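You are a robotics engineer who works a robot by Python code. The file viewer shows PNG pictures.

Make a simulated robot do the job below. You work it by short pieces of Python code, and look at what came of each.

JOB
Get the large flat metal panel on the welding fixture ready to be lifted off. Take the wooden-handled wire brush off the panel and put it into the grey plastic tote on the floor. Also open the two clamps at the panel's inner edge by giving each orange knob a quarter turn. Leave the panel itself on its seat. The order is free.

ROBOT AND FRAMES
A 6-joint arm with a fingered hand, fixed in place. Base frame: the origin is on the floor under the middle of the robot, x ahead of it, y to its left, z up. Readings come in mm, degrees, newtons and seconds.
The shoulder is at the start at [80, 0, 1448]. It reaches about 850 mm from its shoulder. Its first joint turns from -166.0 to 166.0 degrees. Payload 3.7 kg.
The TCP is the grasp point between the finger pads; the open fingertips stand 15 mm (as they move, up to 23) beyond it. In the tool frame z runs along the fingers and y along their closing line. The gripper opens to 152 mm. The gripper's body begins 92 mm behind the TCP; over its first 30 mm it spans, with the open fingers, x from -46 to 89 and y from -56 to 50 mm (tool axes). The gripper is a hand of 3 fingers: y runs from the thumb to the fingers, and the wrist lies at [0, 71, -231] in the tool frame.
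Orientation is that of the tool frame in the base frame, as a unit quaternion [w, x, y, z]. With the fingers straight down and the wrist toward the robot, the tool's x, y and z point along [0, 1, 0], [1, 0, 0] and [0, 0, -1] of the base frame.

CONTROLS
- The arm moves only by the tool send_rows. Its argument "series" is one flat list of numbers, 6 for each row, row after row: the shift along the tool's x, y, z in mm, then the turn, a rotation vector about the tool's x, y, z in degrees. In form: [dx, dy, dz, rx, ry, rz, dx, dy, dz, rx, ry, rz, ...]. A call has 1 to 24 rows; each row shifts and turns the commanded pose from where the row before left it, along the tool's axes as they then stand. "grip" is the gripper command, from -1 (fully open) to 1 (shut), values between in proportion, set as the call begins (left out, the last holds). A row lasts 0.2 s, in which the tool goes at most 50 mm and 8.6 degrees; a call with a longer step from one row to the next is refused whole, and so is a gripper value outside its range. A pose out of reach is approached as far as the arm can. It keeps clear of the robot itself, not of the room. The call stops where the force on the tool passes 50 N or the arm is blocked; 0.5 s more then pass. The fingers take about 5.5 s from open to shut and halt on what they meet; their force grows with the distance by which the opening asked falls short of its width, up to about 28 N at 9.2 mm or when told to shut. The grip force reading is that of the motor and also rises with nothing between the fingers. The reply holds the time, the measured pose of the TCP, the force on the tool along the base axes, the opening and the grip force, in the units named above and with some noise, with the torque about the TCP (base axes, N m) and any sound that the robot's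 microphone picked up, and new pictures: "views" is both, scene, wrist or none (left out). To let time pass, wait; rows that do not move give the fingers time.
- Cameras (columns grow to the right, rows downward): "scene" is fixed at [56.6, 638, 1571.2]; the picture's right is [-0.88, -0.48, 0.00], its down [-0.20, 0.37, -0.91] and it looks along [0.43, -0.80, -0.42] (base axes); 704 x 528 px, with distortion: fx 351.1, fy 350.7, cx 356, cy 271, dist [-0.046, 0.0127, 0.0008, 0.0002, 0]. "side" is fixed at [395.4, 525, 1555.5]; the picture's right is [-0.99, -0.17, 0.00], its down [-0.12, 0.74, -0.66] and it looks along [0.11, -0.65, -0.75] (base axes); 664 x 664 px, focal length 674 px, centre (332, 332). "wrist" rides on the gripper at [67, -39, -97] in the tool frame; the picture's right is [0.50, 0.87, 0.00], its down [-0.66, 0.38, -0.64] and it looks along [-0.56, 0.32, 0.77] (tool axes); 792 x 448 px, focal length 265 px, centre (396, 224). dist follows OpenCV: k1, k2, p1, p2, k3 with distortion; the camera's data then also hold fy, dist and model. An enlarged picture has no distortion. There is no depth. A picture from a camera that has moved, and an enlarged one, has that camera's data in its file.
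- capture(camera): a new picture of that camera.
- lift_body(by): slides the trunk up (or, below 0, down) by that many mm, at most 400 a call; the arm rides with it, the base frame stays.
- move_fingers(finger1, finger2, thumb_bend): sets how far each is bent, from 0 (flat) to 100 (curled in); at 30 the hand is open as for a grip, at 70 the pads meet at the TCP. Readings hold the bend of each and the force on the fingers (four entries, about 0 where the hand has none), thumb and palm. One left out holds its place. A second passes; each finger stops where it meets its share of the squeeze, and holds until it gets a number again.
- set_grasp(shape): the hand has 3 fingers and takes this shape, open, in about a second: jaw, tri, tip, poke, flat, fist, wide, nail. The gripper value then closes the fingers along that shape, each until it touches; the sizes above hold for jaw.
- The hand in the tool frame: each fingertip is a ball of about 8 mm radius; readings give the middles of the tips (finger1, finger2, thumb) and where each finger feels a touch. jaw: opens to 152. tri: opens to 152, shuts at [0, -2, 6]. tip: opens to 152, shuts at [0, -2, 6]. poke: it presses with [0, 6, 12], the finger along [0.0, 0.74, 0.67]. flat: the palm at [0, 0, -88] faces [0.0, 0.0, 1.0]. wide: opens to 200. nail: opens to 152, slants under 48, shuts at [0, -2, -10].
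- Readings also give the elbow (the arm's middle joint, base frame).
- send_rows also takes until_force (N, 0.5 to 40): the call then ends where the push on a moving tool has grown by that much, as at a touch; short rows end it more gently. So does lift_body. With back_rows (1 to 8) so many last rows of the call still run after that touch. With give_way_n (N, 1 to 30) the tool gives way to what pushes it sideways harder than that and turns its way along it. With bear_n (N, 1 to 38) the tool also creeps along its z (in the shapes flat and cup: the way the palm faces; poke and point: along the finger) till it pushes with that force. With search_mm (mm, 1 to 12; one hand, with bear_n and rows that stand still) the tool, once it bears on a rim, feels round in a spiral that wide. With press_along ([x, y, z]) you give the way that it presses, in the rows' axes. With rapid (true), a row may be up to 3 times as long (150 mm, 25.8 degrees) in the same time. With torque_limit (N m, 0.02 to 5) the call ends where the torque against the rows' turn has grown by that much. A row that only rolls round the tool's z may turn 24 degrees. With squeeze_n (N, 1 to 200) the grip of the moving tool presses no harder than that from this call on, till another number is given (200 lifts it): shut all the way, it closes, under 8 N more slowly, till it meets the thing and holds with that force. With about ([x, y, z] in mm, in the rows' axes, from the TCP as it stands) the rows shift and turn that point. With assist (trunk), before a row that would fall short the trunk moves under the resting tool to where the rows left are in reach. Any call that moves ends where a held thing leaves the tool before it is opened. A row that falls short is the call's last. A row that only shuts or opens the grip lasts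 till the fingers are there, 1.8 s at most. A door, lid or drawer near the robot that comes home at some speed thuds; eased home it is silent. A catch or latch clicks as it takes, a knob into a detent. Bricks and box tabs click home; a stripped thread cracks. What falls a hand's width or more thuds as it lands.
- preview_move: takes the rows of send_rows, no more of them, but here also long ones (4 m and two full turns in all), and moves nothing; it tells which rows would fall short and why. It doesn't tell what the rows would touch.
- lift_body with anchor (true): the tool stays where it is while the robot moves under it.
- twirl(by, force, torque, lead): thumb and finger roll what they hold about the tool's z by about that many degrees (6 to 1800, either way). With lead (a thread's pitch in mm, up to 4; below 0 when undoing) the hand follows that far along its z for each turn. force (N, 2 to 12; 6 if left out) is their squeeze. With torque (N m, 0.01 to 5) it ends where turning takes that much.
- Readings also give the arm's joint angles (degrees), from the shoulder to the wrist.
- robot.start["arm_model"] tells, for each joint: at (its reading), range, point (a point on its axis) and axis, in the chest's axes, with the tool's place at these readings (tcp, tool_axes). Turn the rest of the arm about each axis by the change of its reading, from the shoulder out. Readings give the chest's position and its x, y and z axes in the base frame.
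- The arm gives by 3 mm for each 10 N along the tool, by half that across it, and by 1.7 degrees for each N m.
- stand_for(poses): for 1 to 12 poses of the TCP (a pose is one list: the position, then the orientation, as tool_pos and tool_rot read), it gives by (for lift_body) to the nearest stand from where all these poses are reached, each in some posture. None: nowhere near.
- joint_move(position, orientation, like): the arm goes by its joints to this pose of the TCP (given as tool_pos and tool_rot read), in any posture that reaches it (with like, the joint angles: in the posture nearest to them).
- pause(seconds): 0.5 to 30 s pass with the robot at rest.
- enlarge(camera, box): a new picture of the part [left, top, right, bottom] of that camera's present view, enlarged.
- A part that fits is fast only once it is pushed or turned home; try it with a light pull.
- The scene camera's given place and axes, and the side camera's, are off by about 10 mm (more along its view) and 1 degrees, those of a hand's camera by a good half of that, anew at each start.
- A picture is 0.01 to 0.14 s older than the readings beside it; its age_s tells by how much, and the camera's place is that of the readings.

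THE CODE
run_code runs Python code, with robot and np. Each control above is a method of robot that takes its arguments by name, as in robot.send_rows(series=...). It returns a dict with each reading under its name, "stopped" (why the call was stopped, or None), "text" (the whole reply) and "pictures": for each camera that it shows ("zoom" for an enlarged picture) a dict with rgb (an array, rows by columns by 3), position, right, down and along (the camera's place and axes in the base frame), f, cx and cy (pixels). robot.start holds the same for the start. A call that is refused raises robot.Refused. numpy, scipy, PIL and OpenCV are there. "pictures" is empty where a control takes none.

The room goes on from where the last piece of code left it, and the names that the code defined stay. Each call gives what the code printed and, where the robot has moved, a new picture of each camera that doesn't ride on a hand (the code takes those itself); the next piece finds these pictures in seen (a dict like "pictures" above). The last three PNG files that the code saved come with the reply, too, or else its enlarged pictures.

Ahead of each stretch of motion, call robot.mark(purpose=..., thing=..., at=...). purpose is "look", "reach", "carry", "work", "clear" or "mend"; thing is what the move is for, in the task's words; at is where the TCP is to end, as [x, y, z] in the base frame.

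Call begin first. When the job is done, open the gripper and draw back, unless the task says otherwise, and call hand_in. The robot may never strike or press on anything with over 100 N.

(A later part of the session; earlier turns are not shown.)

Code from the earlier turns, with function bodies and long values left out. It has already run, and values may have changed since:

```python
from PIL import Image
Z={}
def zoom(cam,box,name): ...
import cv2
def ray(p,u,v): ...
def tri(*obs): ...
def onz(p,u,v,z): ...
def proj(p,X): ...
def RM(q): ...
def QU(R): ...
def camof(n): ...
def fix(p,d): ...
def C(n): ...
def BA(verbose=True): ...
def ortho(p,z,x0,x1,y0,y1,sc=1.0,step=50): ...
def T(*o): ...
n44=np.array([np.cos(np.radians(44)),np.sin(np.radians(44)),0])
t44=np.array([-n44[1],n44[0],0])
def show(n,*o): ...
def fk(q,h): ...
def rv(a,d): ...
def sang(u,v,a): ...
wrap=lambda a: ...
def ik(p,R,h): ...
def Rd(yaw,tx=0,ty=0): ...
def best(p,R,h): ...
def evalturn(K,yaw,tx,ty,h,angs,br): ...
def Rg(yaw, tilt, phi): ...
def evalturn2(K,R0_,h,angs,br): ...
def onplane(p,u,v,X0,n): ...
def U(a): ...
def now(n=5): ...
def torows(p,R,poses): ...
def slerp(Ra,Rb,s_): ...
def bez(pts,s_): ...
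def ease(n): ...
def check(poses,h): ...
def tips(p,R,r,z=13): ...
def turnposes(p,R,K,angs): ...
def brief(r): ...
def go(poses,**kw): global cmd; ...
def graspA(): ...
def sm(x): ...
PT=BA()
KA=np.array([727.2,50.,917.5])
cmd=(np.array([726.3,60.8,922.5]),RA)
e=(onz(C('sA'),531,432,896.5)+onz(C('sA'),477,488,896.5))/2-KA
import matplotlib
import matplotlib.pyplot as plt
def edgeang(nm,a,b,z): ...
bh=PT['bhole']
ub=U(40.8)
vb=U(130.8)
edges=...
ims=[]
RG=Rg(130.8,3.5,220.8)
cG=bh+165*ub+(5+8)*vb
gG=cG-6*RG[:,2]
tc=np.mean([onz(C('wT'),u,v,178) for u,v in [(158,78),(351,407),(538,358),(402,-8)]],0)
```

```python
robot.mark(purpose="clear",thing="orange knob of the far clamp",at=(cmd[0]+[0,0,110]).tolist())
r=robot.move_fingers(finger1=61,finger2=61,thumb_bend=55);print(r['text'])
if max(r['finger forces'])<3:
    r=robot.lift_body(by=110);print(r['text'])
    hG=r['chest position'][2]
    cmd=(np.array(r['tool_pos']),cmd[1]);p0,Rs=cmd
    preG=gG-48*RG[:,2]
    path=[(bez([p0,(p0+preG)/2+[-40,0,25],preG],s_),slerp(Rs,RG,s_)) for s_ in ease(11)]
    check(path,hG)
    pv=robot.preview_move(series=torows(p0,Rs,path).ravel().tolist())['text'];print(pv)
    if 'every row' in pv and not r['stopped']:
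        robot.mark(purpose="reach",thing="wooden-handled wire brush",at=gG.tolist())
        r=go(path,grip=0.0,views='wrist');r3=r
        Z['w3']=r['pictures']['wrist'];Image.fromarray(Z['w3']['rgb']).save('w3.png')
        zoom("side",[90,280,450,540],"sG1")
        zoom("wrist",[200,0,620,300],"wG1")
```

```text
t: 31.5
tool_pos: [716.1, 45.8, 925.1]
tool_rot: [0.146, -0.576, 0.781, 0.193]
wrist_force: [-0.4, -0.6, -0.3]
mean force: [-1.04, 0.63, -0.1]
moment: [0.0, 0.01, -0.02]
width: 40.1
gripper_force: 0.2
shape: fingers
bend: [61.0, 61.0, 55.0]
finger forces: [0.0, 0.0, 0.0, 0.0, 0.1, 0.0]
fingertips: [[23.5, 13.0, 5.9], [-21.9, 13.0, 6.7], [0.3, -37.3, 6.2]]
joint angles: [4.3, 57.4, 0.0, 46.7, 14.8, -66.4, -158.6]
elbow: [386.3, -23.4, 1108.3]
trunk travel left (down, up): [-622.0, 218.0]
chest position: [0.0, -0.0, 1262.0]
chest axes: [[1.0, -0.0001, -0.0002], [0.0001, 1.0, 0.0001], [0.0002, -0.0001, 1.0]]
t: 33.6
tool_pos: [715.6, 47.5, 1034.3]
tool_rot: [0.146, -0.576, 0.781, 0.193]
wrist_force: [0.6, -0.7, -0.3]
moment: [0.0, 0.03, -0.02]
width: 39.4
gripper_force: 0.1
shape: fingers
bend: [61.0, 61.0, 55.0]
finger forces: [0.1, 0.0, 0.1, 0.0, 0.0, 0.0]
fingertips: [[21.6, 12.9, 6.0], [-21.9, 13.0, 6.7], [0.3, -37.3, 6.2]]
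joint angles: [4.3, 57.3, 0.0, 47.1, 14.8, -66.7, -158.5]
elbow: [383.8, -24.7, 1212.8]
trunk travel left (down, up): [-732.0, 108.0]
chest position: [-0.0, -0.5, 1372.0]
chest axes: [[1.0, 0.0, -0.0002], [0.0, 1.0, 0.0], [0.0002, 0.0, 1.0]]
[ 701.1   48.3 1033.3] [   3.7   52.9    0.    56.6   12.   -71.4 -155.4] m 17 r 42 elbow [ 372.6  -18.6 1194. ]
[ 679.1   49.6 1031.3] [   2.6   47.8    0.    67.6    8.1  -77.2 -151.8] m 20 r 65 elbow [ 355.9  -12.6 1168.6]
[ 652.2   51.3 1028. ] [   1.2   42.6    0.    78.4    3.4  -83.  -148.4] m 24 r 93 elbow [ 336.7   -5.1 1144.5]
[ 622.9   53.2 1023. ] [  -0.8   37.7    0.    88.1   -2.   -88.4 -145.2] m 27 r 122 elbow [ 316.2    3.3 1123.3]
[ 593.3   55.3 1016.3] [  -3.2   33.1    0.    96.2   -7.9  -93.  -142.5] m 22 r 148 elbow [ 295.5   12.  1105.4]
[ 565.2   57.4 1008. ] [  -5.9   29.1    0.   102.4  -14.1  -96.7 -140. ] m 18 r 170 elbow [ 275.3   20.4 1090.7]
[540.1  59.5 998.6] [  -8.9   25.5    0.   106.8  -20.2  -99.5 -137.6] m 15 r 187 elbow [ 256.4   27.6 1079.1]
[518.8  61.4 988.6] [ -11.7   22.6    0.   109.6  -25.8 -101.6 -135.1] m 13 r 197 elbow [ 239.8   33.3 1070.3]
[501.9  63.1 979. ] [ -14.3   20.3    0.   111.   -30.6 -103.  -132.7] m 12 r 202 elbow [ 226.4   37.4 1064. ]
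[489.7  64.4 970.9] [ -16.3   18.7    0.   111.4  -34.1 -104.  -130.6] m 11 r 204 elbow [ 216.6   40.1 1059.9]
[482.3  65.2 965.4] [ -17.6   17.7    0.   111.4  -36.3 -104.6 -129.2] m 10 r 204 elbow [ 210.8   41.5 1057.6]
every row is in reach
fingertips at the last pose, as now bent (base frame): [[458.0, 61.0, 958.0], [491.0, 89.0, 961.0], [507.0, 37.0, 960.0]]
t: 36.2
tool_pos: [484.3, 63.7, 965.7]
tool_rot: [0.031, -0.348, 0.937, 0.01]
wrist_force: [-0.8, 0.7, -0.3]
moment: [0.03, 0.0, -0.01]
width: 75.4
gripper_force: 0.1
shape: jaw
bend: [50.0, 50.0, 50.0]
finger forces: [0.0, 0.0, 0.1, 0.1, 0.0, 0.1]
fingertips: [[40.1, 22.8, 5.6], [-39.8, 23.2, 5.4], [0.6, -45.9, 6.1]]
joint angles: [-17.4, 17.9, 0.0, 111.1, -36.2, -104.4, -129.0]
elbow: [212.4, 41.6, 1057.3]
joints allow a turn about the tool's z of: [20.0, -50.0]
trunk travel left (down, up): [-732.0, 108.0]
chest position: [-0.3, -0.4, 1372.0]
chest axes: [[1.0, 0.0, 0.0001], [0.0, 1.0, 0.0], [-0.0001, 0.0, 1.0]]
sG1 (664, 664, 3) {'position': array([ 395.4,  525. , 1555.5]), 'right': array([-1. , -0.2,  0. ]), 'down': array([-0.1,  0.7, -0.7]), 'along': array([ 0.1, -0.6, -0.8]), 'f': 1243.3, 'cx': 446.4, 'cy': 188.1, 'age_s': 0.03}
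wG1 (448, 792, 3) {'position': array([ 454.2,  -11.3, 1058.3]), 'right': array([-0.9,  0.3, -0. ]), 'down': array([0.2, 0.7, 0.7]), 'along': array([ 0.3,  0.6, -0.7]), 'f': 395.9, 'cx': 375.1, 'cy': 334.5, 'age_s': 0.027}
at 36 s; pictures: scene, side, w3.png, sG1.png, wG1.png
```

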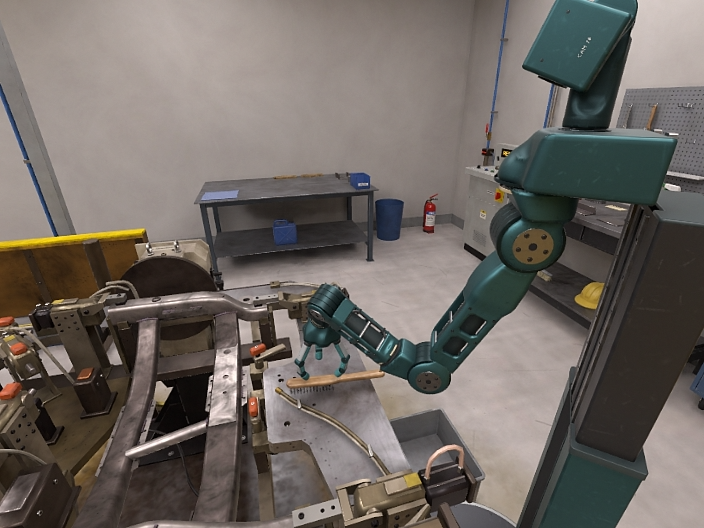

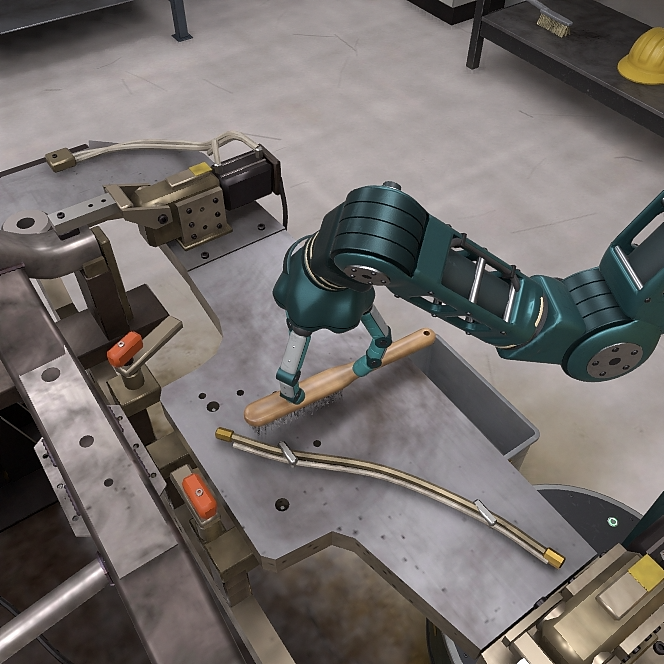

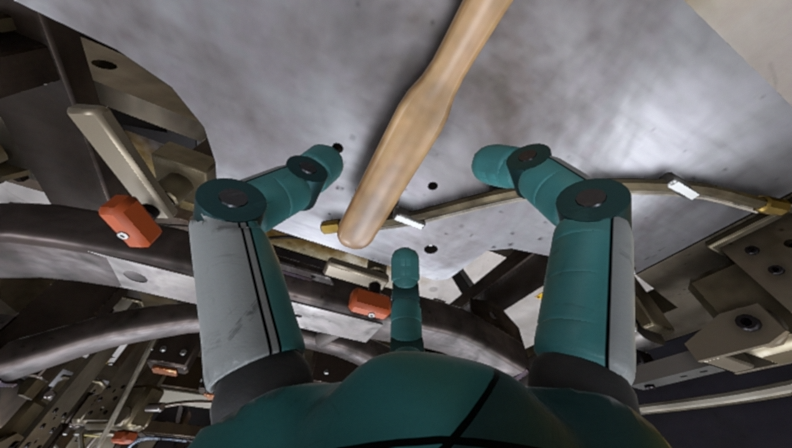

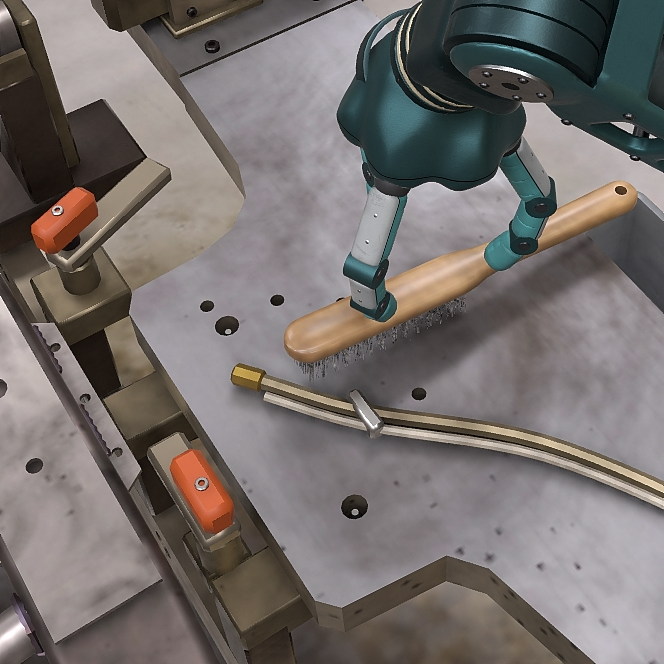

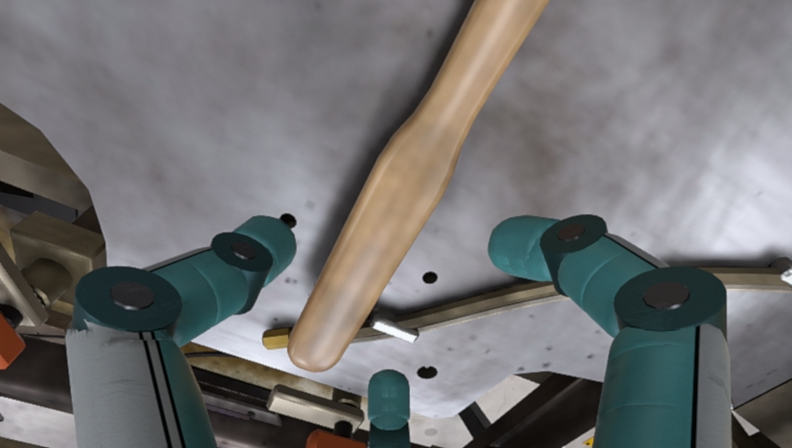

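```python
print(proj(C('wG1'),PT['hole2']),'seen 430,277')
edges['head']+=[('wG1',(378,160),(292,335)),('wG1',(443,194),(342,354))]
edges['handle']+=[('wG1',(474,0),(425,97)),('wG1',(549,0),(470,130))]
ims=[]
for part,s_ in [('head',200),('head',150),('handle',95),('handle',60)]:
    O=bh+s_*ub;im=np.full((420,420,3),255,np.uint8);px=lambda v,z:(int(210+6*v),int(6*(945-z)))
    for g in range(-30,31,10):
        cv2.line(im,px(g,875),px(g,945),(210,210,210));cv2.line(im,px(-35,910+g),px(35,910+g),(210,210,210));cv2.putText(im,str(910+g),px(-35,910+g),0,.4,(0,0,0));cv2.putText(im,str(g),px(g,876),0,.4,(0,0,0))
    for nm,a,b in edges[part]:
        o,d1=ray(C(nm),*a);_,d2=ray(C(nm),*b);n=np.cross(d1,d2)
        pts=[px(v,(n@o-n[:2]@(O+v*vb)[:2])/n[2]) for v in (-40,40)];cv2.line(im,*pts,{'s':(255,0,0),'c':(0,150,0),'w':(0,0,255)}[nm[0]],1)
    cv2.putText(im,f'{part} {s_}',(150,15),0,.5,(0,0,0));ims.append(im)
Image.fromarray(np.vstack([np.hstack(ims[:2]),np.hstack(ims[2:])])).save('sec.png')
for uv in [(381,152),(448,184),(310,371)]:
    X=onz(C('wG1'),*uv,913)-bh;print(uv,round(X@ub),round(X@vb))
for uv in [(372,322),(415,339)]:
    X=onz(C('wG1'),*uv,897)-bh;print('clip',round(X@ub),round(X@vb))
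```

```text
[430.9 275.9] seen 430,277
(381, 152) 135 -11
(448, 184) 132 19
(310, 371) 270 16
clip 227 35
clip 225 65
at 36 s; pictures: sec.png
```

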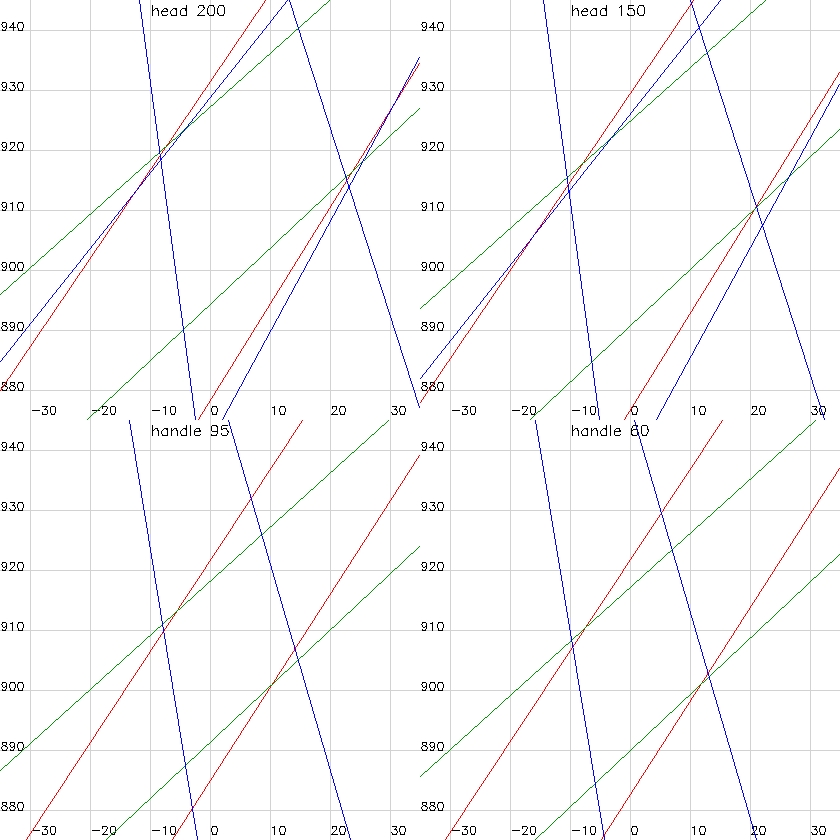

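```python
RG=Rg(132.5,3.5,222.5)
cG=bh+165*ub+(5.6+7)*vb;cG[2]=912.;gG=cG-6*RG[:,2];print(gG)
cmd=((cmd[0]+np.array(r3['tool_pos']))/2,cmd[1]);p0,Rs=cmd
robot.mark(purpose="reach",thing="wooden-handled wire brush",at=gG.tolist())
r=go([(p0+(gG-p0)*s_,slerp(Rs,RG,s_)) for s_ in ease(5)],grip=0.12)
if not r['stopped'] and np.linalg.norm(r['wrist_force'])<3 and np.linalg.norm(np.array(r['tool_pos'])-gG)<3:
    r=go([cmd],grip=1)
zoom("wrist",[200,0,620,300],"wG2")
zoom("side",[220,280,450,480],"sG2")
zoom("scene",[270,330,400,420],"cG2")
```

```text
[484.8  66.8 918. ]
t: 37.6
tool_pos: [484.6, 67.4, 916.0]
tool_rot: [0.029, -0.36, 0.932, 0.012]
wrist_force: [-0.1, 0.6, 0.0]
moment: [0.0, -0.02, -0.01]
width: 66.0
gripper_force: 0.1
shape: jaw
bend: [53.0, 53.0, 53.0]
finger forces: [0.1, 0.0, 0.0, 0.0, 0.0, 0.0]
fingertips: [[35.7, 20.7, 5.8], [-35.5, 20.8, 6.1], [0.0, -42.2, 6.2]]
joint angles: [-17.6, 14.3, 0.0, 104.9, -34.6, -96.0, -124.4]
elbow: [194.1, 35.1, 1049.7]
joints allow a turn about the tool's z of: [30.0, -50.0]
trunk travel left (down, up): [-732.0, 108.0]
chest position: [-0.2, -0.4, 1372.0]
chest axes: [[1.0, 0.0, 0.0], [0.0, 1.0, 0.0], [0.0, 0.0, 1.0]]
t: 40.4
tool_pos: [484.6, 67.3, 916.0]
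tool_rot: [0.029, -0.36, 0.932, 0.011]
wrist_force: [-0.1, -0.8, 0.8]
mean force: [-0.05, 0.07, 0.16]
moment: [0.0, 0.03, 0.03]
width: 36.7
gripper_force: 28.0
shape: jaw
bend: [72.0, 73.0, 57.0]
finger forces: [25.9, 18.6, 0.0, 0.1, 34.7, 0.0]
fingertips: [[6.0, 4.0, -0.2], [-6.6, 3.7, -3.5], [-0.2, -34.5, 6.5]]
touch: [[4.2, -0.2, 1.5], [-3.8, 0.0, -1.2], [0.0, -31.0, 5.9]]
joint angles: [-17.6, 14.3, 0.0, 104.9, -34.6, -95.9, -124.3]
elbow: [194.1, 35.1, 1049.7]
joints allow a turn about the tool's z of: [30.0, -50.0]
trunk travel left (down, up): [-732.0, 108.0]
chest position: [-0.2, -0.4, 1372.0]
chest axes: [[1.0, 0.0, 0.0], [0.0, 1.0, 0.0], [0.0, 0.0, 1.0]]
wG2 (448, 792, 3) {'position': array([ 457.1,  -10. , 1009.3]), 'right': array([-1. ,  0.3, -0. ]), 'down': array([0.2, 0.7, 0.7]), 'along': array([ 0.2,  0.6, -0.7]), 'f': 395.9, 'cx': 375.1, 'cy': 334.5, 'age_s': 0.048}
sG2 (664, 664, 3) {'position': array([ 395.4,  525. , 1555.5]), 'right': array([-1. , -0.2,  0. ]), 'down': array([-0.1,  0.7, -0.7]), 'along': array([ 0.1, -0.6, -0.8]), 'f': 1946.1, 'cx': 323.3, 'cy': 193.4, 'age_s': 0.051}
cG2 (525, 704, 3) {'position': array([  56.6,  638. , 1571.2]), 'right': array([-0.9, -0.5,  0. ]), 'down': array([-0.2,  0.4, -0.9]), 'along': array([ 0.4, -0.8, -0.4]), 'f': 1884.2, 'cx': 466.0, 'cy': -300.7, 'age_s': 0.028}
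at 40 s; pictures: scene, side, wG2.png, sG2.png, cG2.png
```

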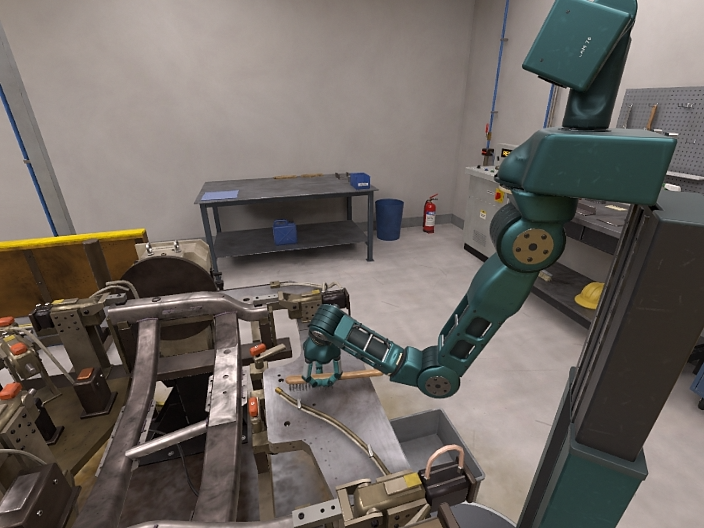

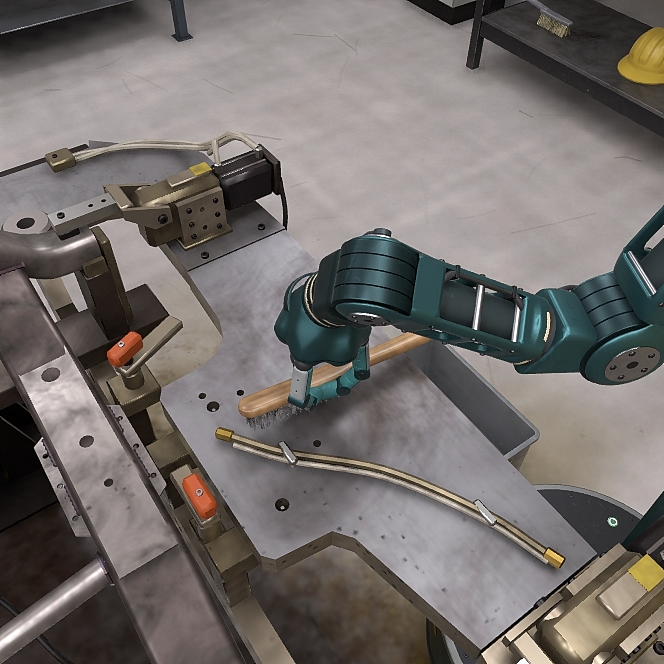

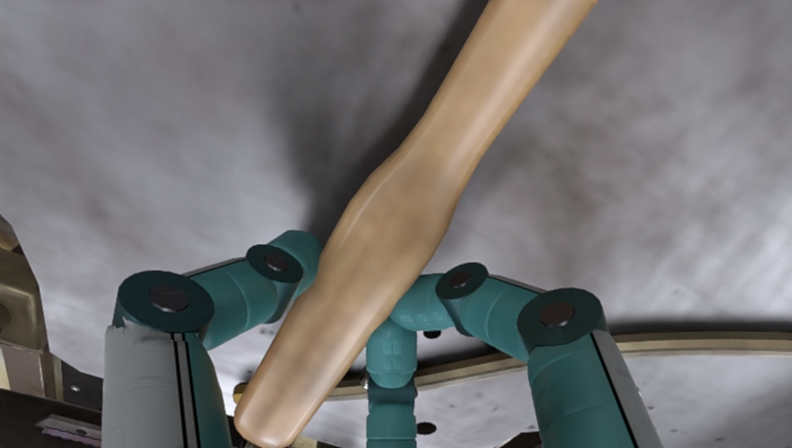

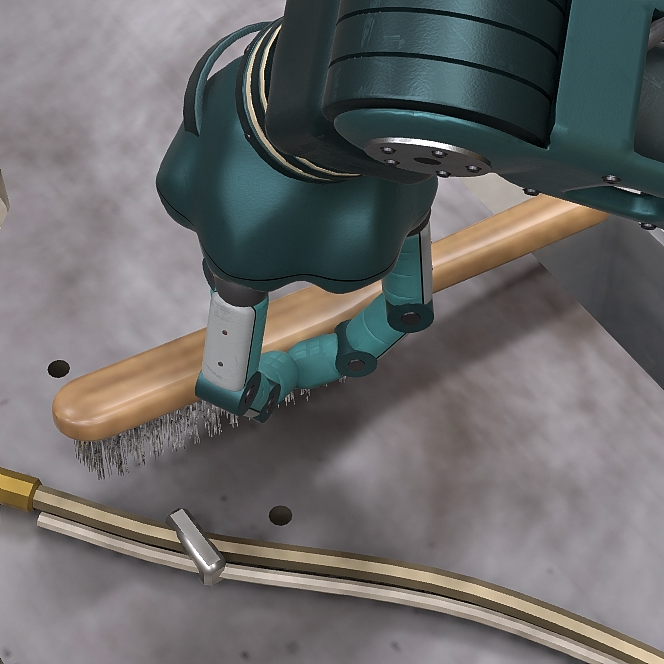

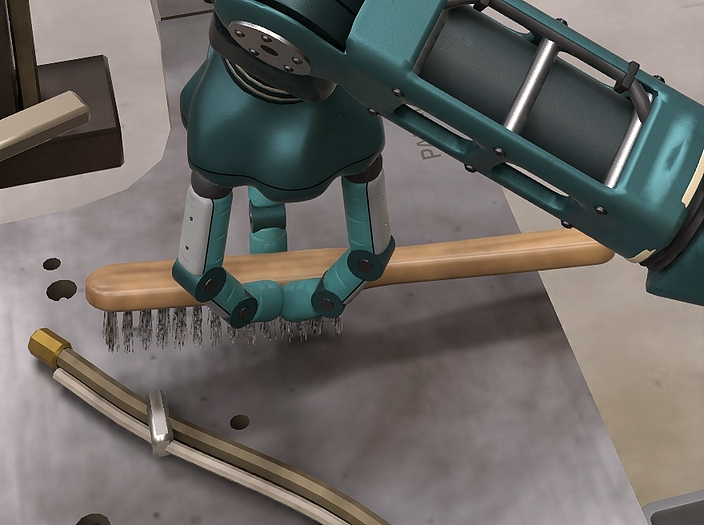

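```python
RT=rv([0,0,1],64-132.5)@RG
pT=np.array([tc[0],tc[1],42.])-8*t44+30*n44
robot.mark(purpose="carry",thing="wooden-handled wire brush",at=pT.tolist())
p0=cmd[0].copy()
r=go([(bez([p0,p0+[0,0,40],p0+[-4,-18,55]],s_),RG) for s_ in ease(5)])
zoom("wrist",[200,0,620,300],"wG3")
zoom("side",[220,250,480,480],"sG3")
zoom("scene",[270,315,400,415],"cG3")
```

```text
t: 41.8
tool_pos: [479.7, 47.7, 974.2]
tool_rot: [0.029, -0.36, 0.932, 0.012]
wrist_force: [-0.1, -0.2, -1.3]
moment: [-0.02, 0.03, -0.04]
width: 36.7
gripper_force: 28.2
shape: jaw
bend: [72.0, 73.0, 57.0]
finger forces: [25.7, 18.6, 0.1, 0.1, 34.9, 0.0]
fingertips: [[6.0, 4.0, -0.2], [-6.6, 3.7, -3.5], [-0.2, -34.5, 6.5]]
touch: [[4.6, 0.1, 1.8], [-3.7, 0.4, -1.1], [0.4, -31.1, 6.0]]
joint angles: [-14.9, 17.4, 0.0, 114.1, -34.6, -104.8, -133.2]
elbow: [211.3, 33.2, 1057.6]
joints allow a turn about the tool's z of: [20.0, -40.0]
trunk travel left (down, up): [-732.0, 108.0]
chest position: [-0.1, -0.3, 1372.0]
chest axes: [[1.0, 0.0, -0.0001], [0.0, 1.0, 0.0], [0.0001, 0.0, 1.0]]
wG3 (448, 792, 3) {'position': array([ 451.7,  -29.2, 1065.1]), 'right': array([-1. ,  0.3, -0. ]), 'down': array([0.2, 0.7, 0.7]), 'along': array([ 0.2,  0.6, -0.7]), 'f': 395.9, 'cx': 375.1, 'cy': 334.5, 'age_s': 0.017}
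sG3 (664, 664, 3) {'position': array([ 395.4,  525. , 1555.5]), 'right': array([-1. , -0.2,  0. ]), 'down': array([-0.1,  0.7, -0.7]), 'along': array([ 0.1, -0.6, -0.8]), 'f': 1721.6, 'cx': 286.0, 'cy': 247.7, 'age_s': 0.053}
cG3 (525, 704, 3) {'position': array([  56.6,  638. , 1571.2]), 'right': array([-0.9, -0.5,  0. ]), 'down': array([-0.2,  0.4, -0.9]), 'along': array([ 0.4, -0.8, -0.4]), 'f': 1816.7, 'cx': 461.9, 'cy': -228.2, 'age_s': 0.029}
at 42 s; pictures: scene, side, wG3.png, sG3.png, cG3.png
```

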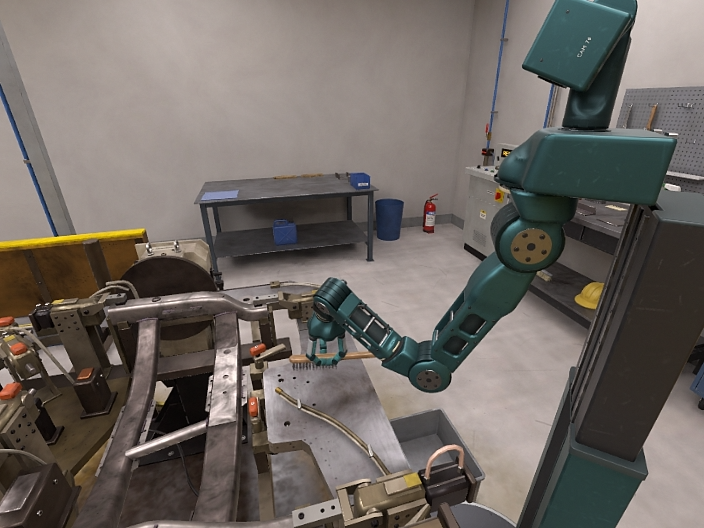

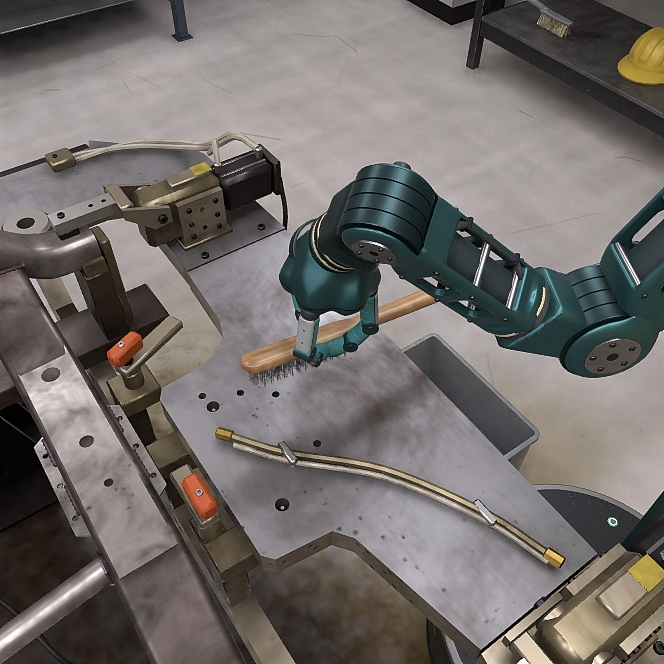

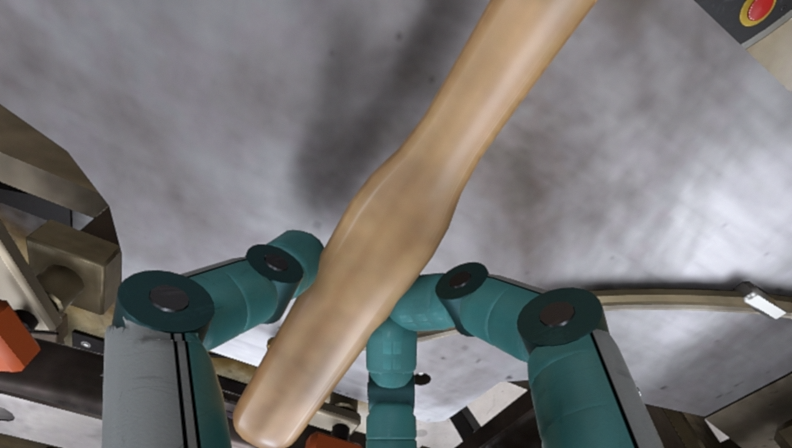

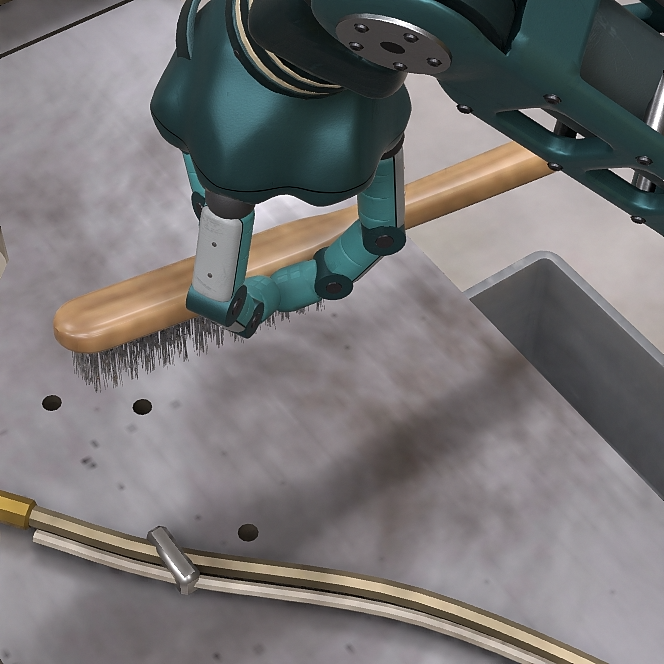

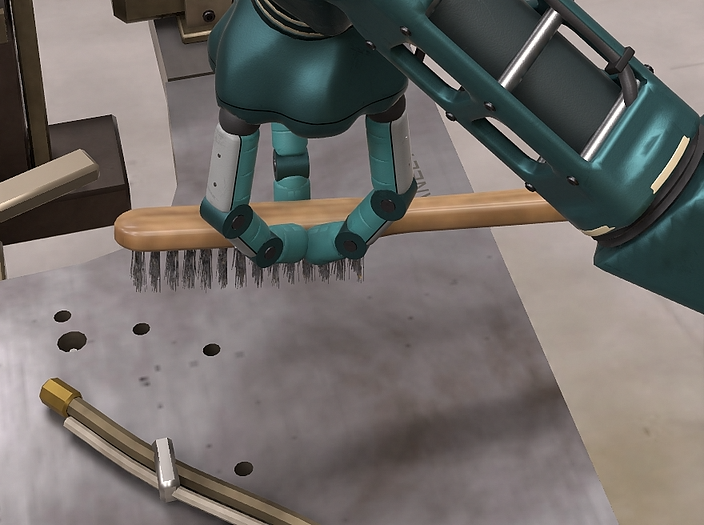

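```python
Z['w4']=robot.capture(camera='wrist')['pictures']['wrist'];Image.fromarray(Z['w4']['rgb']).save('w4.png')
print([onz(C('wG3'),758,8,z) for z in (800,500,200)])
cmd=((cmd[0]+np.array(r['tool_pos']))/2,cmd[1]);p0,Rs=cmd
hT=646
above=pT+[0,0,60+(1372-hT)]
path=[(bez([p0,[455,-130,1000],[360,-370,960],above],s_),slerp(Rs,RT,s_)) for s_ in ease(20)]
cyl=np.array([605,-275.])
for p,R in path:
    tipb=p+R@np.array([-95,-16,38]);hb=p+R@np.array([180,-16,15]);q,m,rr=ik(p,R,1372)[0];el=fk(q,1372)[2][3]
    print(p,'tip n %.0f z %.0f cyl %.0f'%(tipb@n44,tipb[2],np.linalg.norm(tipb[:2]-cyl)),'tcp n %.0f'%(p@n44),'elbow n %.0f z %.0f m %.0f r %.0f'%(el@n44,el[2],m,rr))
rows=torows(p0,Rs,path);print(np.linalg.norm(rows[:,:3],axis=1).max(),np.linalg.norm(rows[:,3:],axis=1).max())
print(robot.preview_move(series=rows.ravel().tolist())['text'])
```

```text
[array([273.3,  40.4, 800. ]), array([ 80.9, 125.8, 500. ]), array([-111.5,  211.1,  200. ])]
[478.5  36.3 975.3] tip n 466 z 943 cyl 365 tcp n 369 elbow n 172 z 1056 m 10 r 219
[475.6  19.3 977.2] tip n 451 z 945 cyl 346 tcp n 356 elbow n 167 z 1055 m 9 r 223
[471.6  -2.3 979.2] tip n 432 z 947 cyl 320 tcp n 338 elbow n 161 z 1054 m 9 r 229
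[466.2 -28.3 980.7] tip n 408 z 949 cyl 290 tcp n 316 elbow n 153 z 1053 m 9 r 234
[459.2 -58.  981.3] tip n 380 z 949 cyl 257 tcp n 290 elbow n 145 z 1051 m 9 r 238
[450.8 -90.9 980.7] tip n 348 z 949 cyl 220 tcp n 261 elbow n 135 z 1050 m 9 r 241
[ 440.9 -126.2  978.5] tip n 313 z 946 cyl 183 tcp n 229 elbow n 124 z 1050 m 10 r 240
[ 429.7 -163.1  974.4] tip n 275 z 942 cyl 148 tcp n 196 elbow n 113 z 1050 m 11 r 236
[ 417.4 -200.6  968.4] tip n 236 z 936 cyl 120 tcp n 161 elbow n 103 z 1050 m 14 r 229
[ 404.5 -237.8  960.2] tip n 195 z 928 cyl 108 tcp n 126 elbow n 92 z 1051 m 16 r 217
[ 391.3 -273.7  950. ] tip n 155 z 918 cyl 116 tcp n 91 elbow n 82 z 1053 m 19 r 202
[ 378.2 -307.4  937.8] tip n 116 z 906 cyl 139 tcp n 58 elbow n 72 z 1055 m 22 r 184
[ 365.5 -338.2  924. ] tip n 80 z 892 cyl 169 tcp n 28 elbow n 63 z 1058 m 26 r 165
[ 353.6 -365.6  908.9] tip n 46 z 877 cyl 200 tcp n 0 elbow n 54 z 1062 m 29 r 144
[ 342.9 -389.1  893.2] tip n 16 z 861 cyl 229 tcp n -24 elbow n 46 z 1066 m 33 r 125
[ 333.5 -408.6  877.3] tip n -10 z 845 cyl 254 tcp n -44 elbow n 39 z 1071 m 36 r 106
[ 325.6 -424.2  862.1] tip n -32 z 830 cyl 276 tcp n -61 elbow n 33 z 1076 m 39 r 89
[ 319.1 -436.1  848.3] tip n -49 z 816 cyl 294 tcp n -73 elbow n 28 z 1080 m 42 r 74
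[ 314.3 -444.7  836.7] tip n -62 z 805 cyl 307 tcp n -83 elbow n 24 z 1085 m 44 r 63
[ 310.9 -450.3  828. ] tip n -71 z 796 cyl 316 tcp n -89 elbow n 22 z 1088 m 46 r 54
40.1991191176564 4.52699375000001
every row is in reach
fingertips at the last pose, as now bent (base frame): [[307.0, -442.0, 827.0], [317.0, -449.0, 831.0], [295.0, -480.0, 820.0]]
at 42 s; pictures: scene, side, w4.png
```

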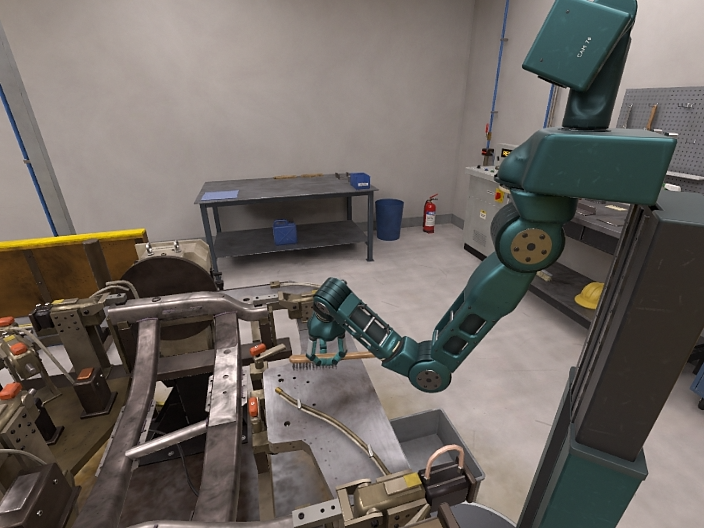

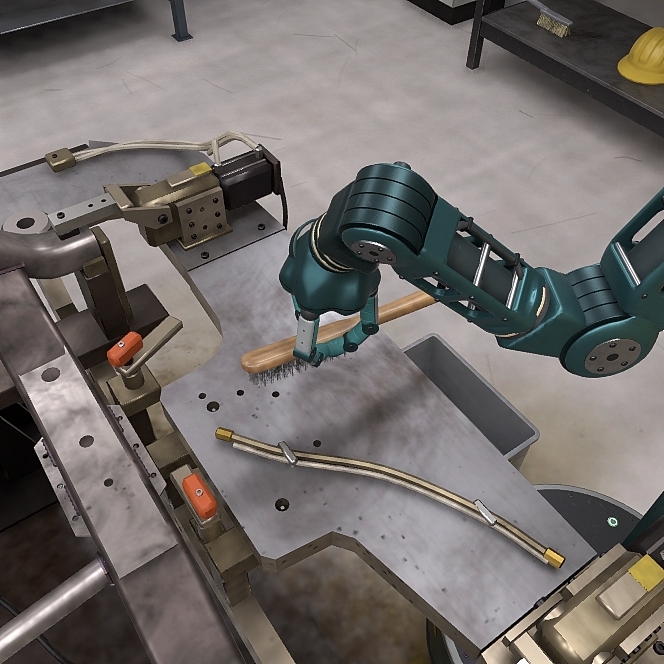

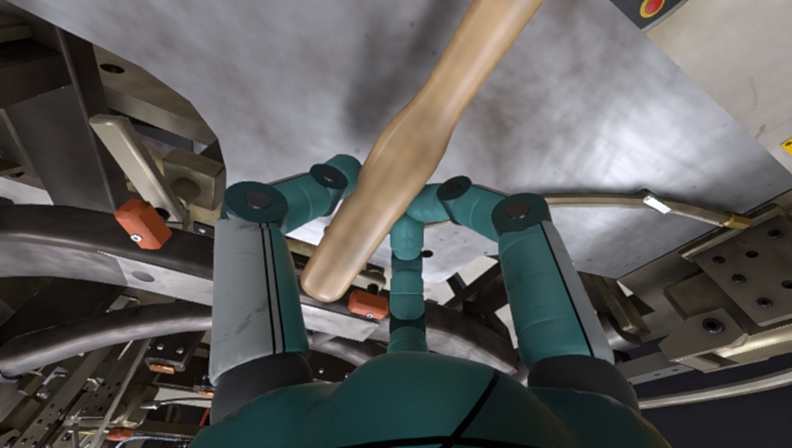

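```python
def shifted(h):
    p=C('c0');p['position']=p['position']-[0,0,h];return p
print('chest rear top corner',tri((shifted(1448),703,63),(shifted(1262),646,227),(shifted(1372),678,139)))
print('chest rear bottom corner',tri((shifted(1448),678,140),(shifted(1262),629,284),(shifted(1372),657,205)))
print('chest front top',tri((shifted(1448),560,68),(shifted(1262),528,218),(shifted(1372),546,136)))
print('head front low',tri((shifted(1448),532,0),(shifted(1262),509,146),(shifted(1372),523,55)))
print('head near low',tri((shifted(1448),598,26),(shifted(1262),563,175),(shifted(1372),583,92)))
for z in (950,970,990,1010):
    print(z,[(onz(C('cT'),*uv,z)[:2],round(onz(C('cT'),*uv,z)@t44)) for uv in [(413,248),(487,348)]])
print('yellow t',[onz(C('cT'),*uv,985)@t44 for uv in [(214,321),(231,366)]])
```

```text
chest rear top corner (array([-63.7,  83.6, 170.4]), [0.9, 0.5, 1.4])
chest rear bottom corner (array([-63.6,  95.2,  92.9]), [1.3, 0.8, 0.5])
chest front top (array([ 76. , 108.2, 168.3]), [1.2, 1.6, 0.7])
head front low (array([125.5,  42.6, 259.6]), [5.1, 2.6, 7.7])
head near low (array([ 43.7,  37.3, 220.4]), [0.6, 1.0, 0.6])
950 [(array([110.5, 141.6]), 25), (array([ 64.6, 178.5]), 84)]
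970 [(array([108.8, 157.5]), 38), (array([ 64.4, 193.2]), 94)]
990 [(array([107.2, 173.4]), 50), (array([ 64.3, 208. ]), 105)]
1010 [(array([105.6, 189.3]), 63), (array([ 64.1, 222.7]), 116)]
yellow t [np.float64(56.24956666994737), np.float64(78.48846199124026)]
at 42 s; pictures: none, as the robot has not moved
```

```python
robot.mark(purpose="carry",thing="wooden-handled wire brush",at=pT.tolist())
r=go(path)
if not r['stopped'] and r['gripper_force']>20 and r['width']>25:
    r=robot.lift_body(by=-363);print(r['text'])
Z['w5']=robot.capture(camera='wrist')['pictures']['wrist'];Image.fromarray(Z['w5']['rgb']).save('w5.png')
```

```text
t: 46.3
tool_pos: [310.3, -447.7, 826.0]
tool_rot: [0.03, 0.224, 0.974, -0.008]
wrist_force: [0.4, 0.2, -0.7]
moment: [0.02, 0.01, -0.01]
width: 36.4
gripper_force: 28.0
shape: jaw
bend: [72.0, 73.0, 57.0]
finger forces: [25.7, 18.6, 0.1, 0.0, 34.6, 0.0]
fingertips: [[6.0, 4.0, -0.2], [-6.6, 3.7, -3.5], [-0.2, -34.5, 6.5]]
touch: [[4.9, 0.0, 1.5], [-4.1, 0.0, -0.8], [0.4, -31.6, 6.0]]
joint angles: [56.7, 27.7, 0.0, 63.5, -34.5, -69.2, -113.4]
elbow: [182.6, -158.0, 1084.6]
joints allow a turn about the tool's z of: [50.0, -40.0]
trunk travel left (down, up): [-732.0, 108.0]
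chest position: [-0.0, -0.7, 1372.0]
chest axes: [[1.0, 0.0, -0.0001], [0.0, 1.0, 0.0003], [0.0001, -0.0003, 1.0]]
t: 51.2
tool_pos: [308.8, -448.5, 463.8]
tool_rot: [0.03, 0.224, 0.974, -0.009]
wrist_force: [0.7, 0.8, -0.5]
moment: [-0.01, -0.02, -0.03]
width: 36.4
gripper_force: 28.3
shape: jaw
bend: [72.0, 73.0, 57.0]
finger forces: [25.8, 18.6, 0.0, 0.0, 34.6, 0.0]
fingertips: [[6.0, 4.0, -0.2], [-6.6, 3.7, -3.5], [-0.2, -34.5, 6.5]]
touch: [[5.6, 0.1, 1.3], [-4.2, 0.1, -1.2], [-0.2, -31.1, 5.9]]
joint angles: [56.7, 27.7, 0.0, 63.6, -34.5, -69.2, -113.5]
elbow: [182.6, -158.9, 723.6]
trunk travel left (down, up): [-369.0, 471.0]
chest position: [-1.1, 0.1, 1009.7]
chest axes: [[1.0, 0.0, 0.0], [0.0, 1.0, 0.0003], [0.0, -0.0003, 1.0]]
at 51 s; pictures: scene, side, w5.png
```

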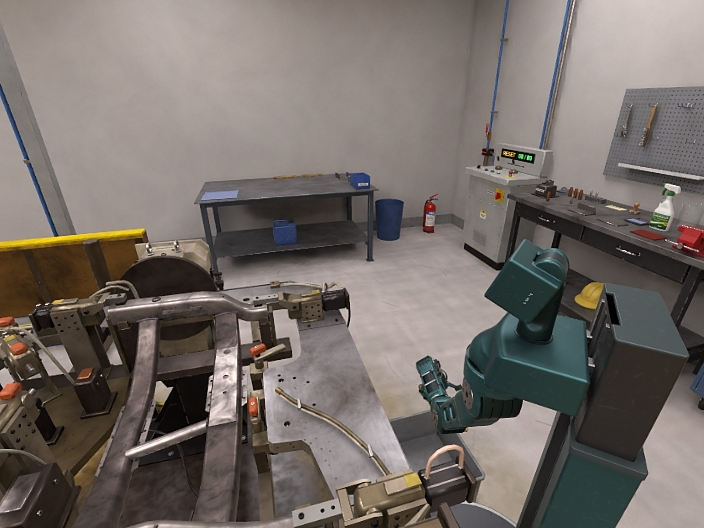

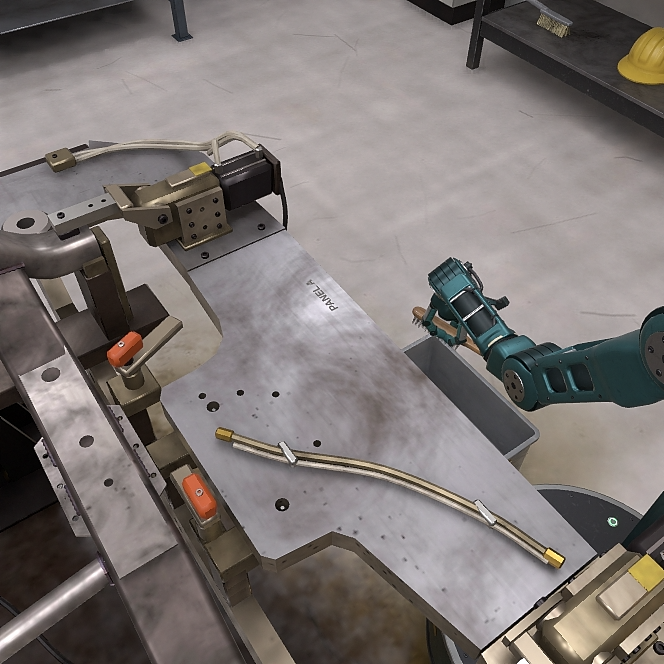

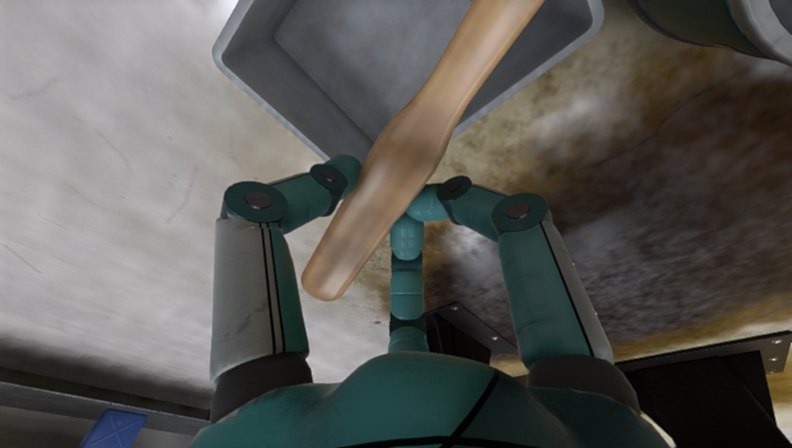

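```python
show('t2',('w5',213,58),('wT',351,407),('cT',352,67))
show('t4',('w5',603,24),('wT',402,-8))
show('floor corner',('w5',274,39),('wT',387,348),('cT',336,162))
X=onz(C('wT'),243,78,8);print('near floor corner n,t',X@n44,X@t44)
Tn=np.array(r['tool_pos']);Rn=RM(r['tool_rot'])
for nm,v in [('head tip',[-95,-16,0]),('handle end',[180,-16,0]),('camera',[90,-60,-110]),('tcp',[0,0,0])]:
    X=Tn+Rn@np.array(v);print(nm,round(X@n44),round(X@t44))
zoom("side",[440,300,664,664],"sN2")
zoom("scene",[400,300,620,528],"cN2")
```

```text
t2 [ 318.4 -707.8  176.9] [0.5, 0.8, 1.3] n -263 t -730
t4 [ 248.4 -226.2  178.9] [0.8, 0.8] n 22 t -335
floor corner [ 318.8 -686.5   13.9] [2.5, 0.9, 1.7] n -248 t -715
near floor corner n,t -256.93146235206626 -350.19219122423215
head tip -72 -632
handle end -166 -374
camera -179 -467
tcp -89 -537
sN2 (664, 664, 3) {'position': array([ 395.4,  525. , 1555.5]), 'right': array([-1. , -0.2,  0. ]), 'down': array([-0.1,  0.7, -0.7]), 'along': array([ 0.1, -0.6, -0.8]), 'f': 1229.7, 'cx': 58.4, 'cy': 58.4, 'age_s': 0.043}
cN2 (525, 704, 3) {'position': array([  56.6,  638. , 1571.2]), 'right': array([-0.9, -0.5,  0. ]), 'down': array([-0.2,  0.4, -0.9]), 'along': array([ 0.4, -0.8, -0.4]), 'f': 776.5, 'cx': 0.6, 'cy': -64.4, 'age_s': 0.053}
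at 51 s; pictures: sN2.png, cN2.png
```

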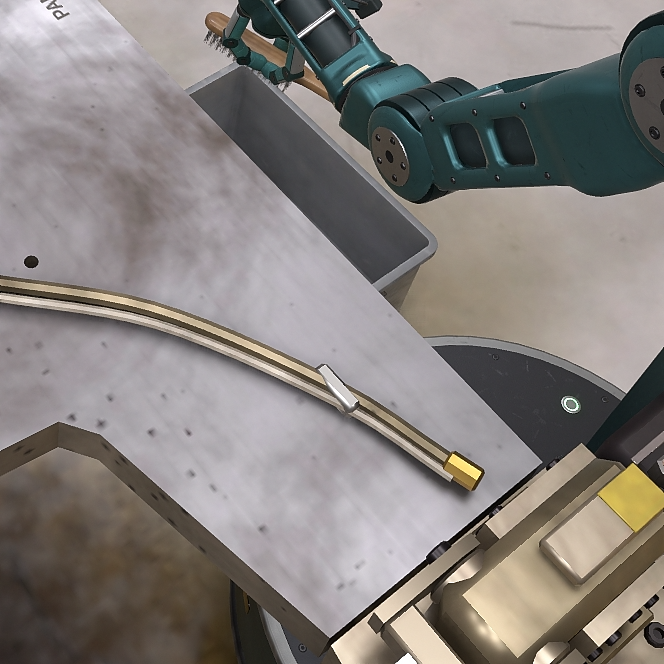

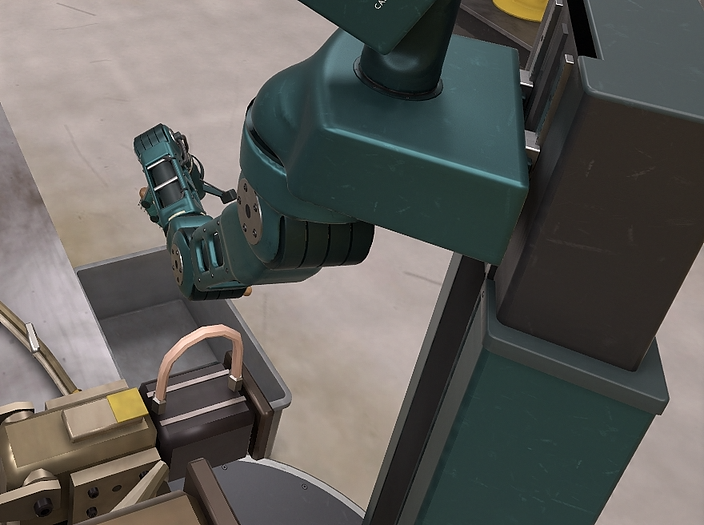

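```python
tipS=(onz(C('sG2'),54,408,919)-bh)@ub;print('head tip s',tipS)
if tipS>245:
    r=robot.lift_body(by=-364);print(r['text'])
Z['w6']=robot.capture(camera='wrist')['pictures']['wrist'];Image.fromarray(Z['w6']['rgb']).save('w6.png')
zoom("scene",[370,380,520,528],"cT2")
cmd=(np.array(r['tool_pos']),RT)
pE=np.array([cmd[0][0],cmd[0][1],30.])-6*t44
check([(pE,RT)],r['chest position'][2])
print(robot.preview_move(series=torows(*cmd,[(pE,RT)]).ravel().tolist())['text'])
```

```text
head tip s 253.47735791830098
t: 56.3
tool_pos: [311.2, -449.6, 99.4]
tool_rot: [0.03, 0.224, 0.974, -0.009]
wrist_force: [-0.2, -0.5, -0.2]
moment: [0.01, -0.01, 0.0]
width: 36.4
gripper_force: 28.0
shape: jaw
bend: [72.0, 73.0, 57.0]
finger forces: [25.7, 18.5, 0.1, 0.0, 34.6, 0.0]
fingertips: [[6.0, 4.0, -0.2], [-6.6, 3.7, -3.5], [-0.2, -34.5, 6.5]]
touch: [[5.2, -0.7, 1.3], [-3.6, 0.1, -1.1], [-0.4, -30.7, 6.7]]
joint angles: [56.7, 27.8, 0.0, 63.2, -34.5, -69.1, -113.3]
elbow: [181.6, -160.9, 358.5]
trunk travel left (down, up): [-5.0, 835.0]
chest position: [0.4, -0.6, 644.4]
chest axes: [[1.0, 0.0, -0.0001], [0.0, 1.0, 0.0003], [0.0001, -0.0003, 1.0]]
cT2 (525, 704, 3) {'position': array([  56.6,  638. , 1571.2]), 'right': array([-0.9, -0.5,  0. ]), 'down': array([-0.2,  0.4, -0.9]), 'along': array([ 0.4, -0.8, -0.4]), 'f': 1190.4, 'cx': 42.3, 'cy': -371.4, 'age_s': 0.032}
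[ 315.4 -453.9   30. ] [ 56.6  36.5   0.   31.4 -42.9 -51.1 -96.5] m 29 r 7 elbow [ 207.4 -192.9  391. ]
every row is in reach
fingertips at the last pose, as now bent (base frame): [[311.0, -447.0, 30.0], [321.0, -453.0, 34.0], [300.0, -485.0, 23.0]]
at 56 s; pictures: scene, side, w6.png, cT2.png
```

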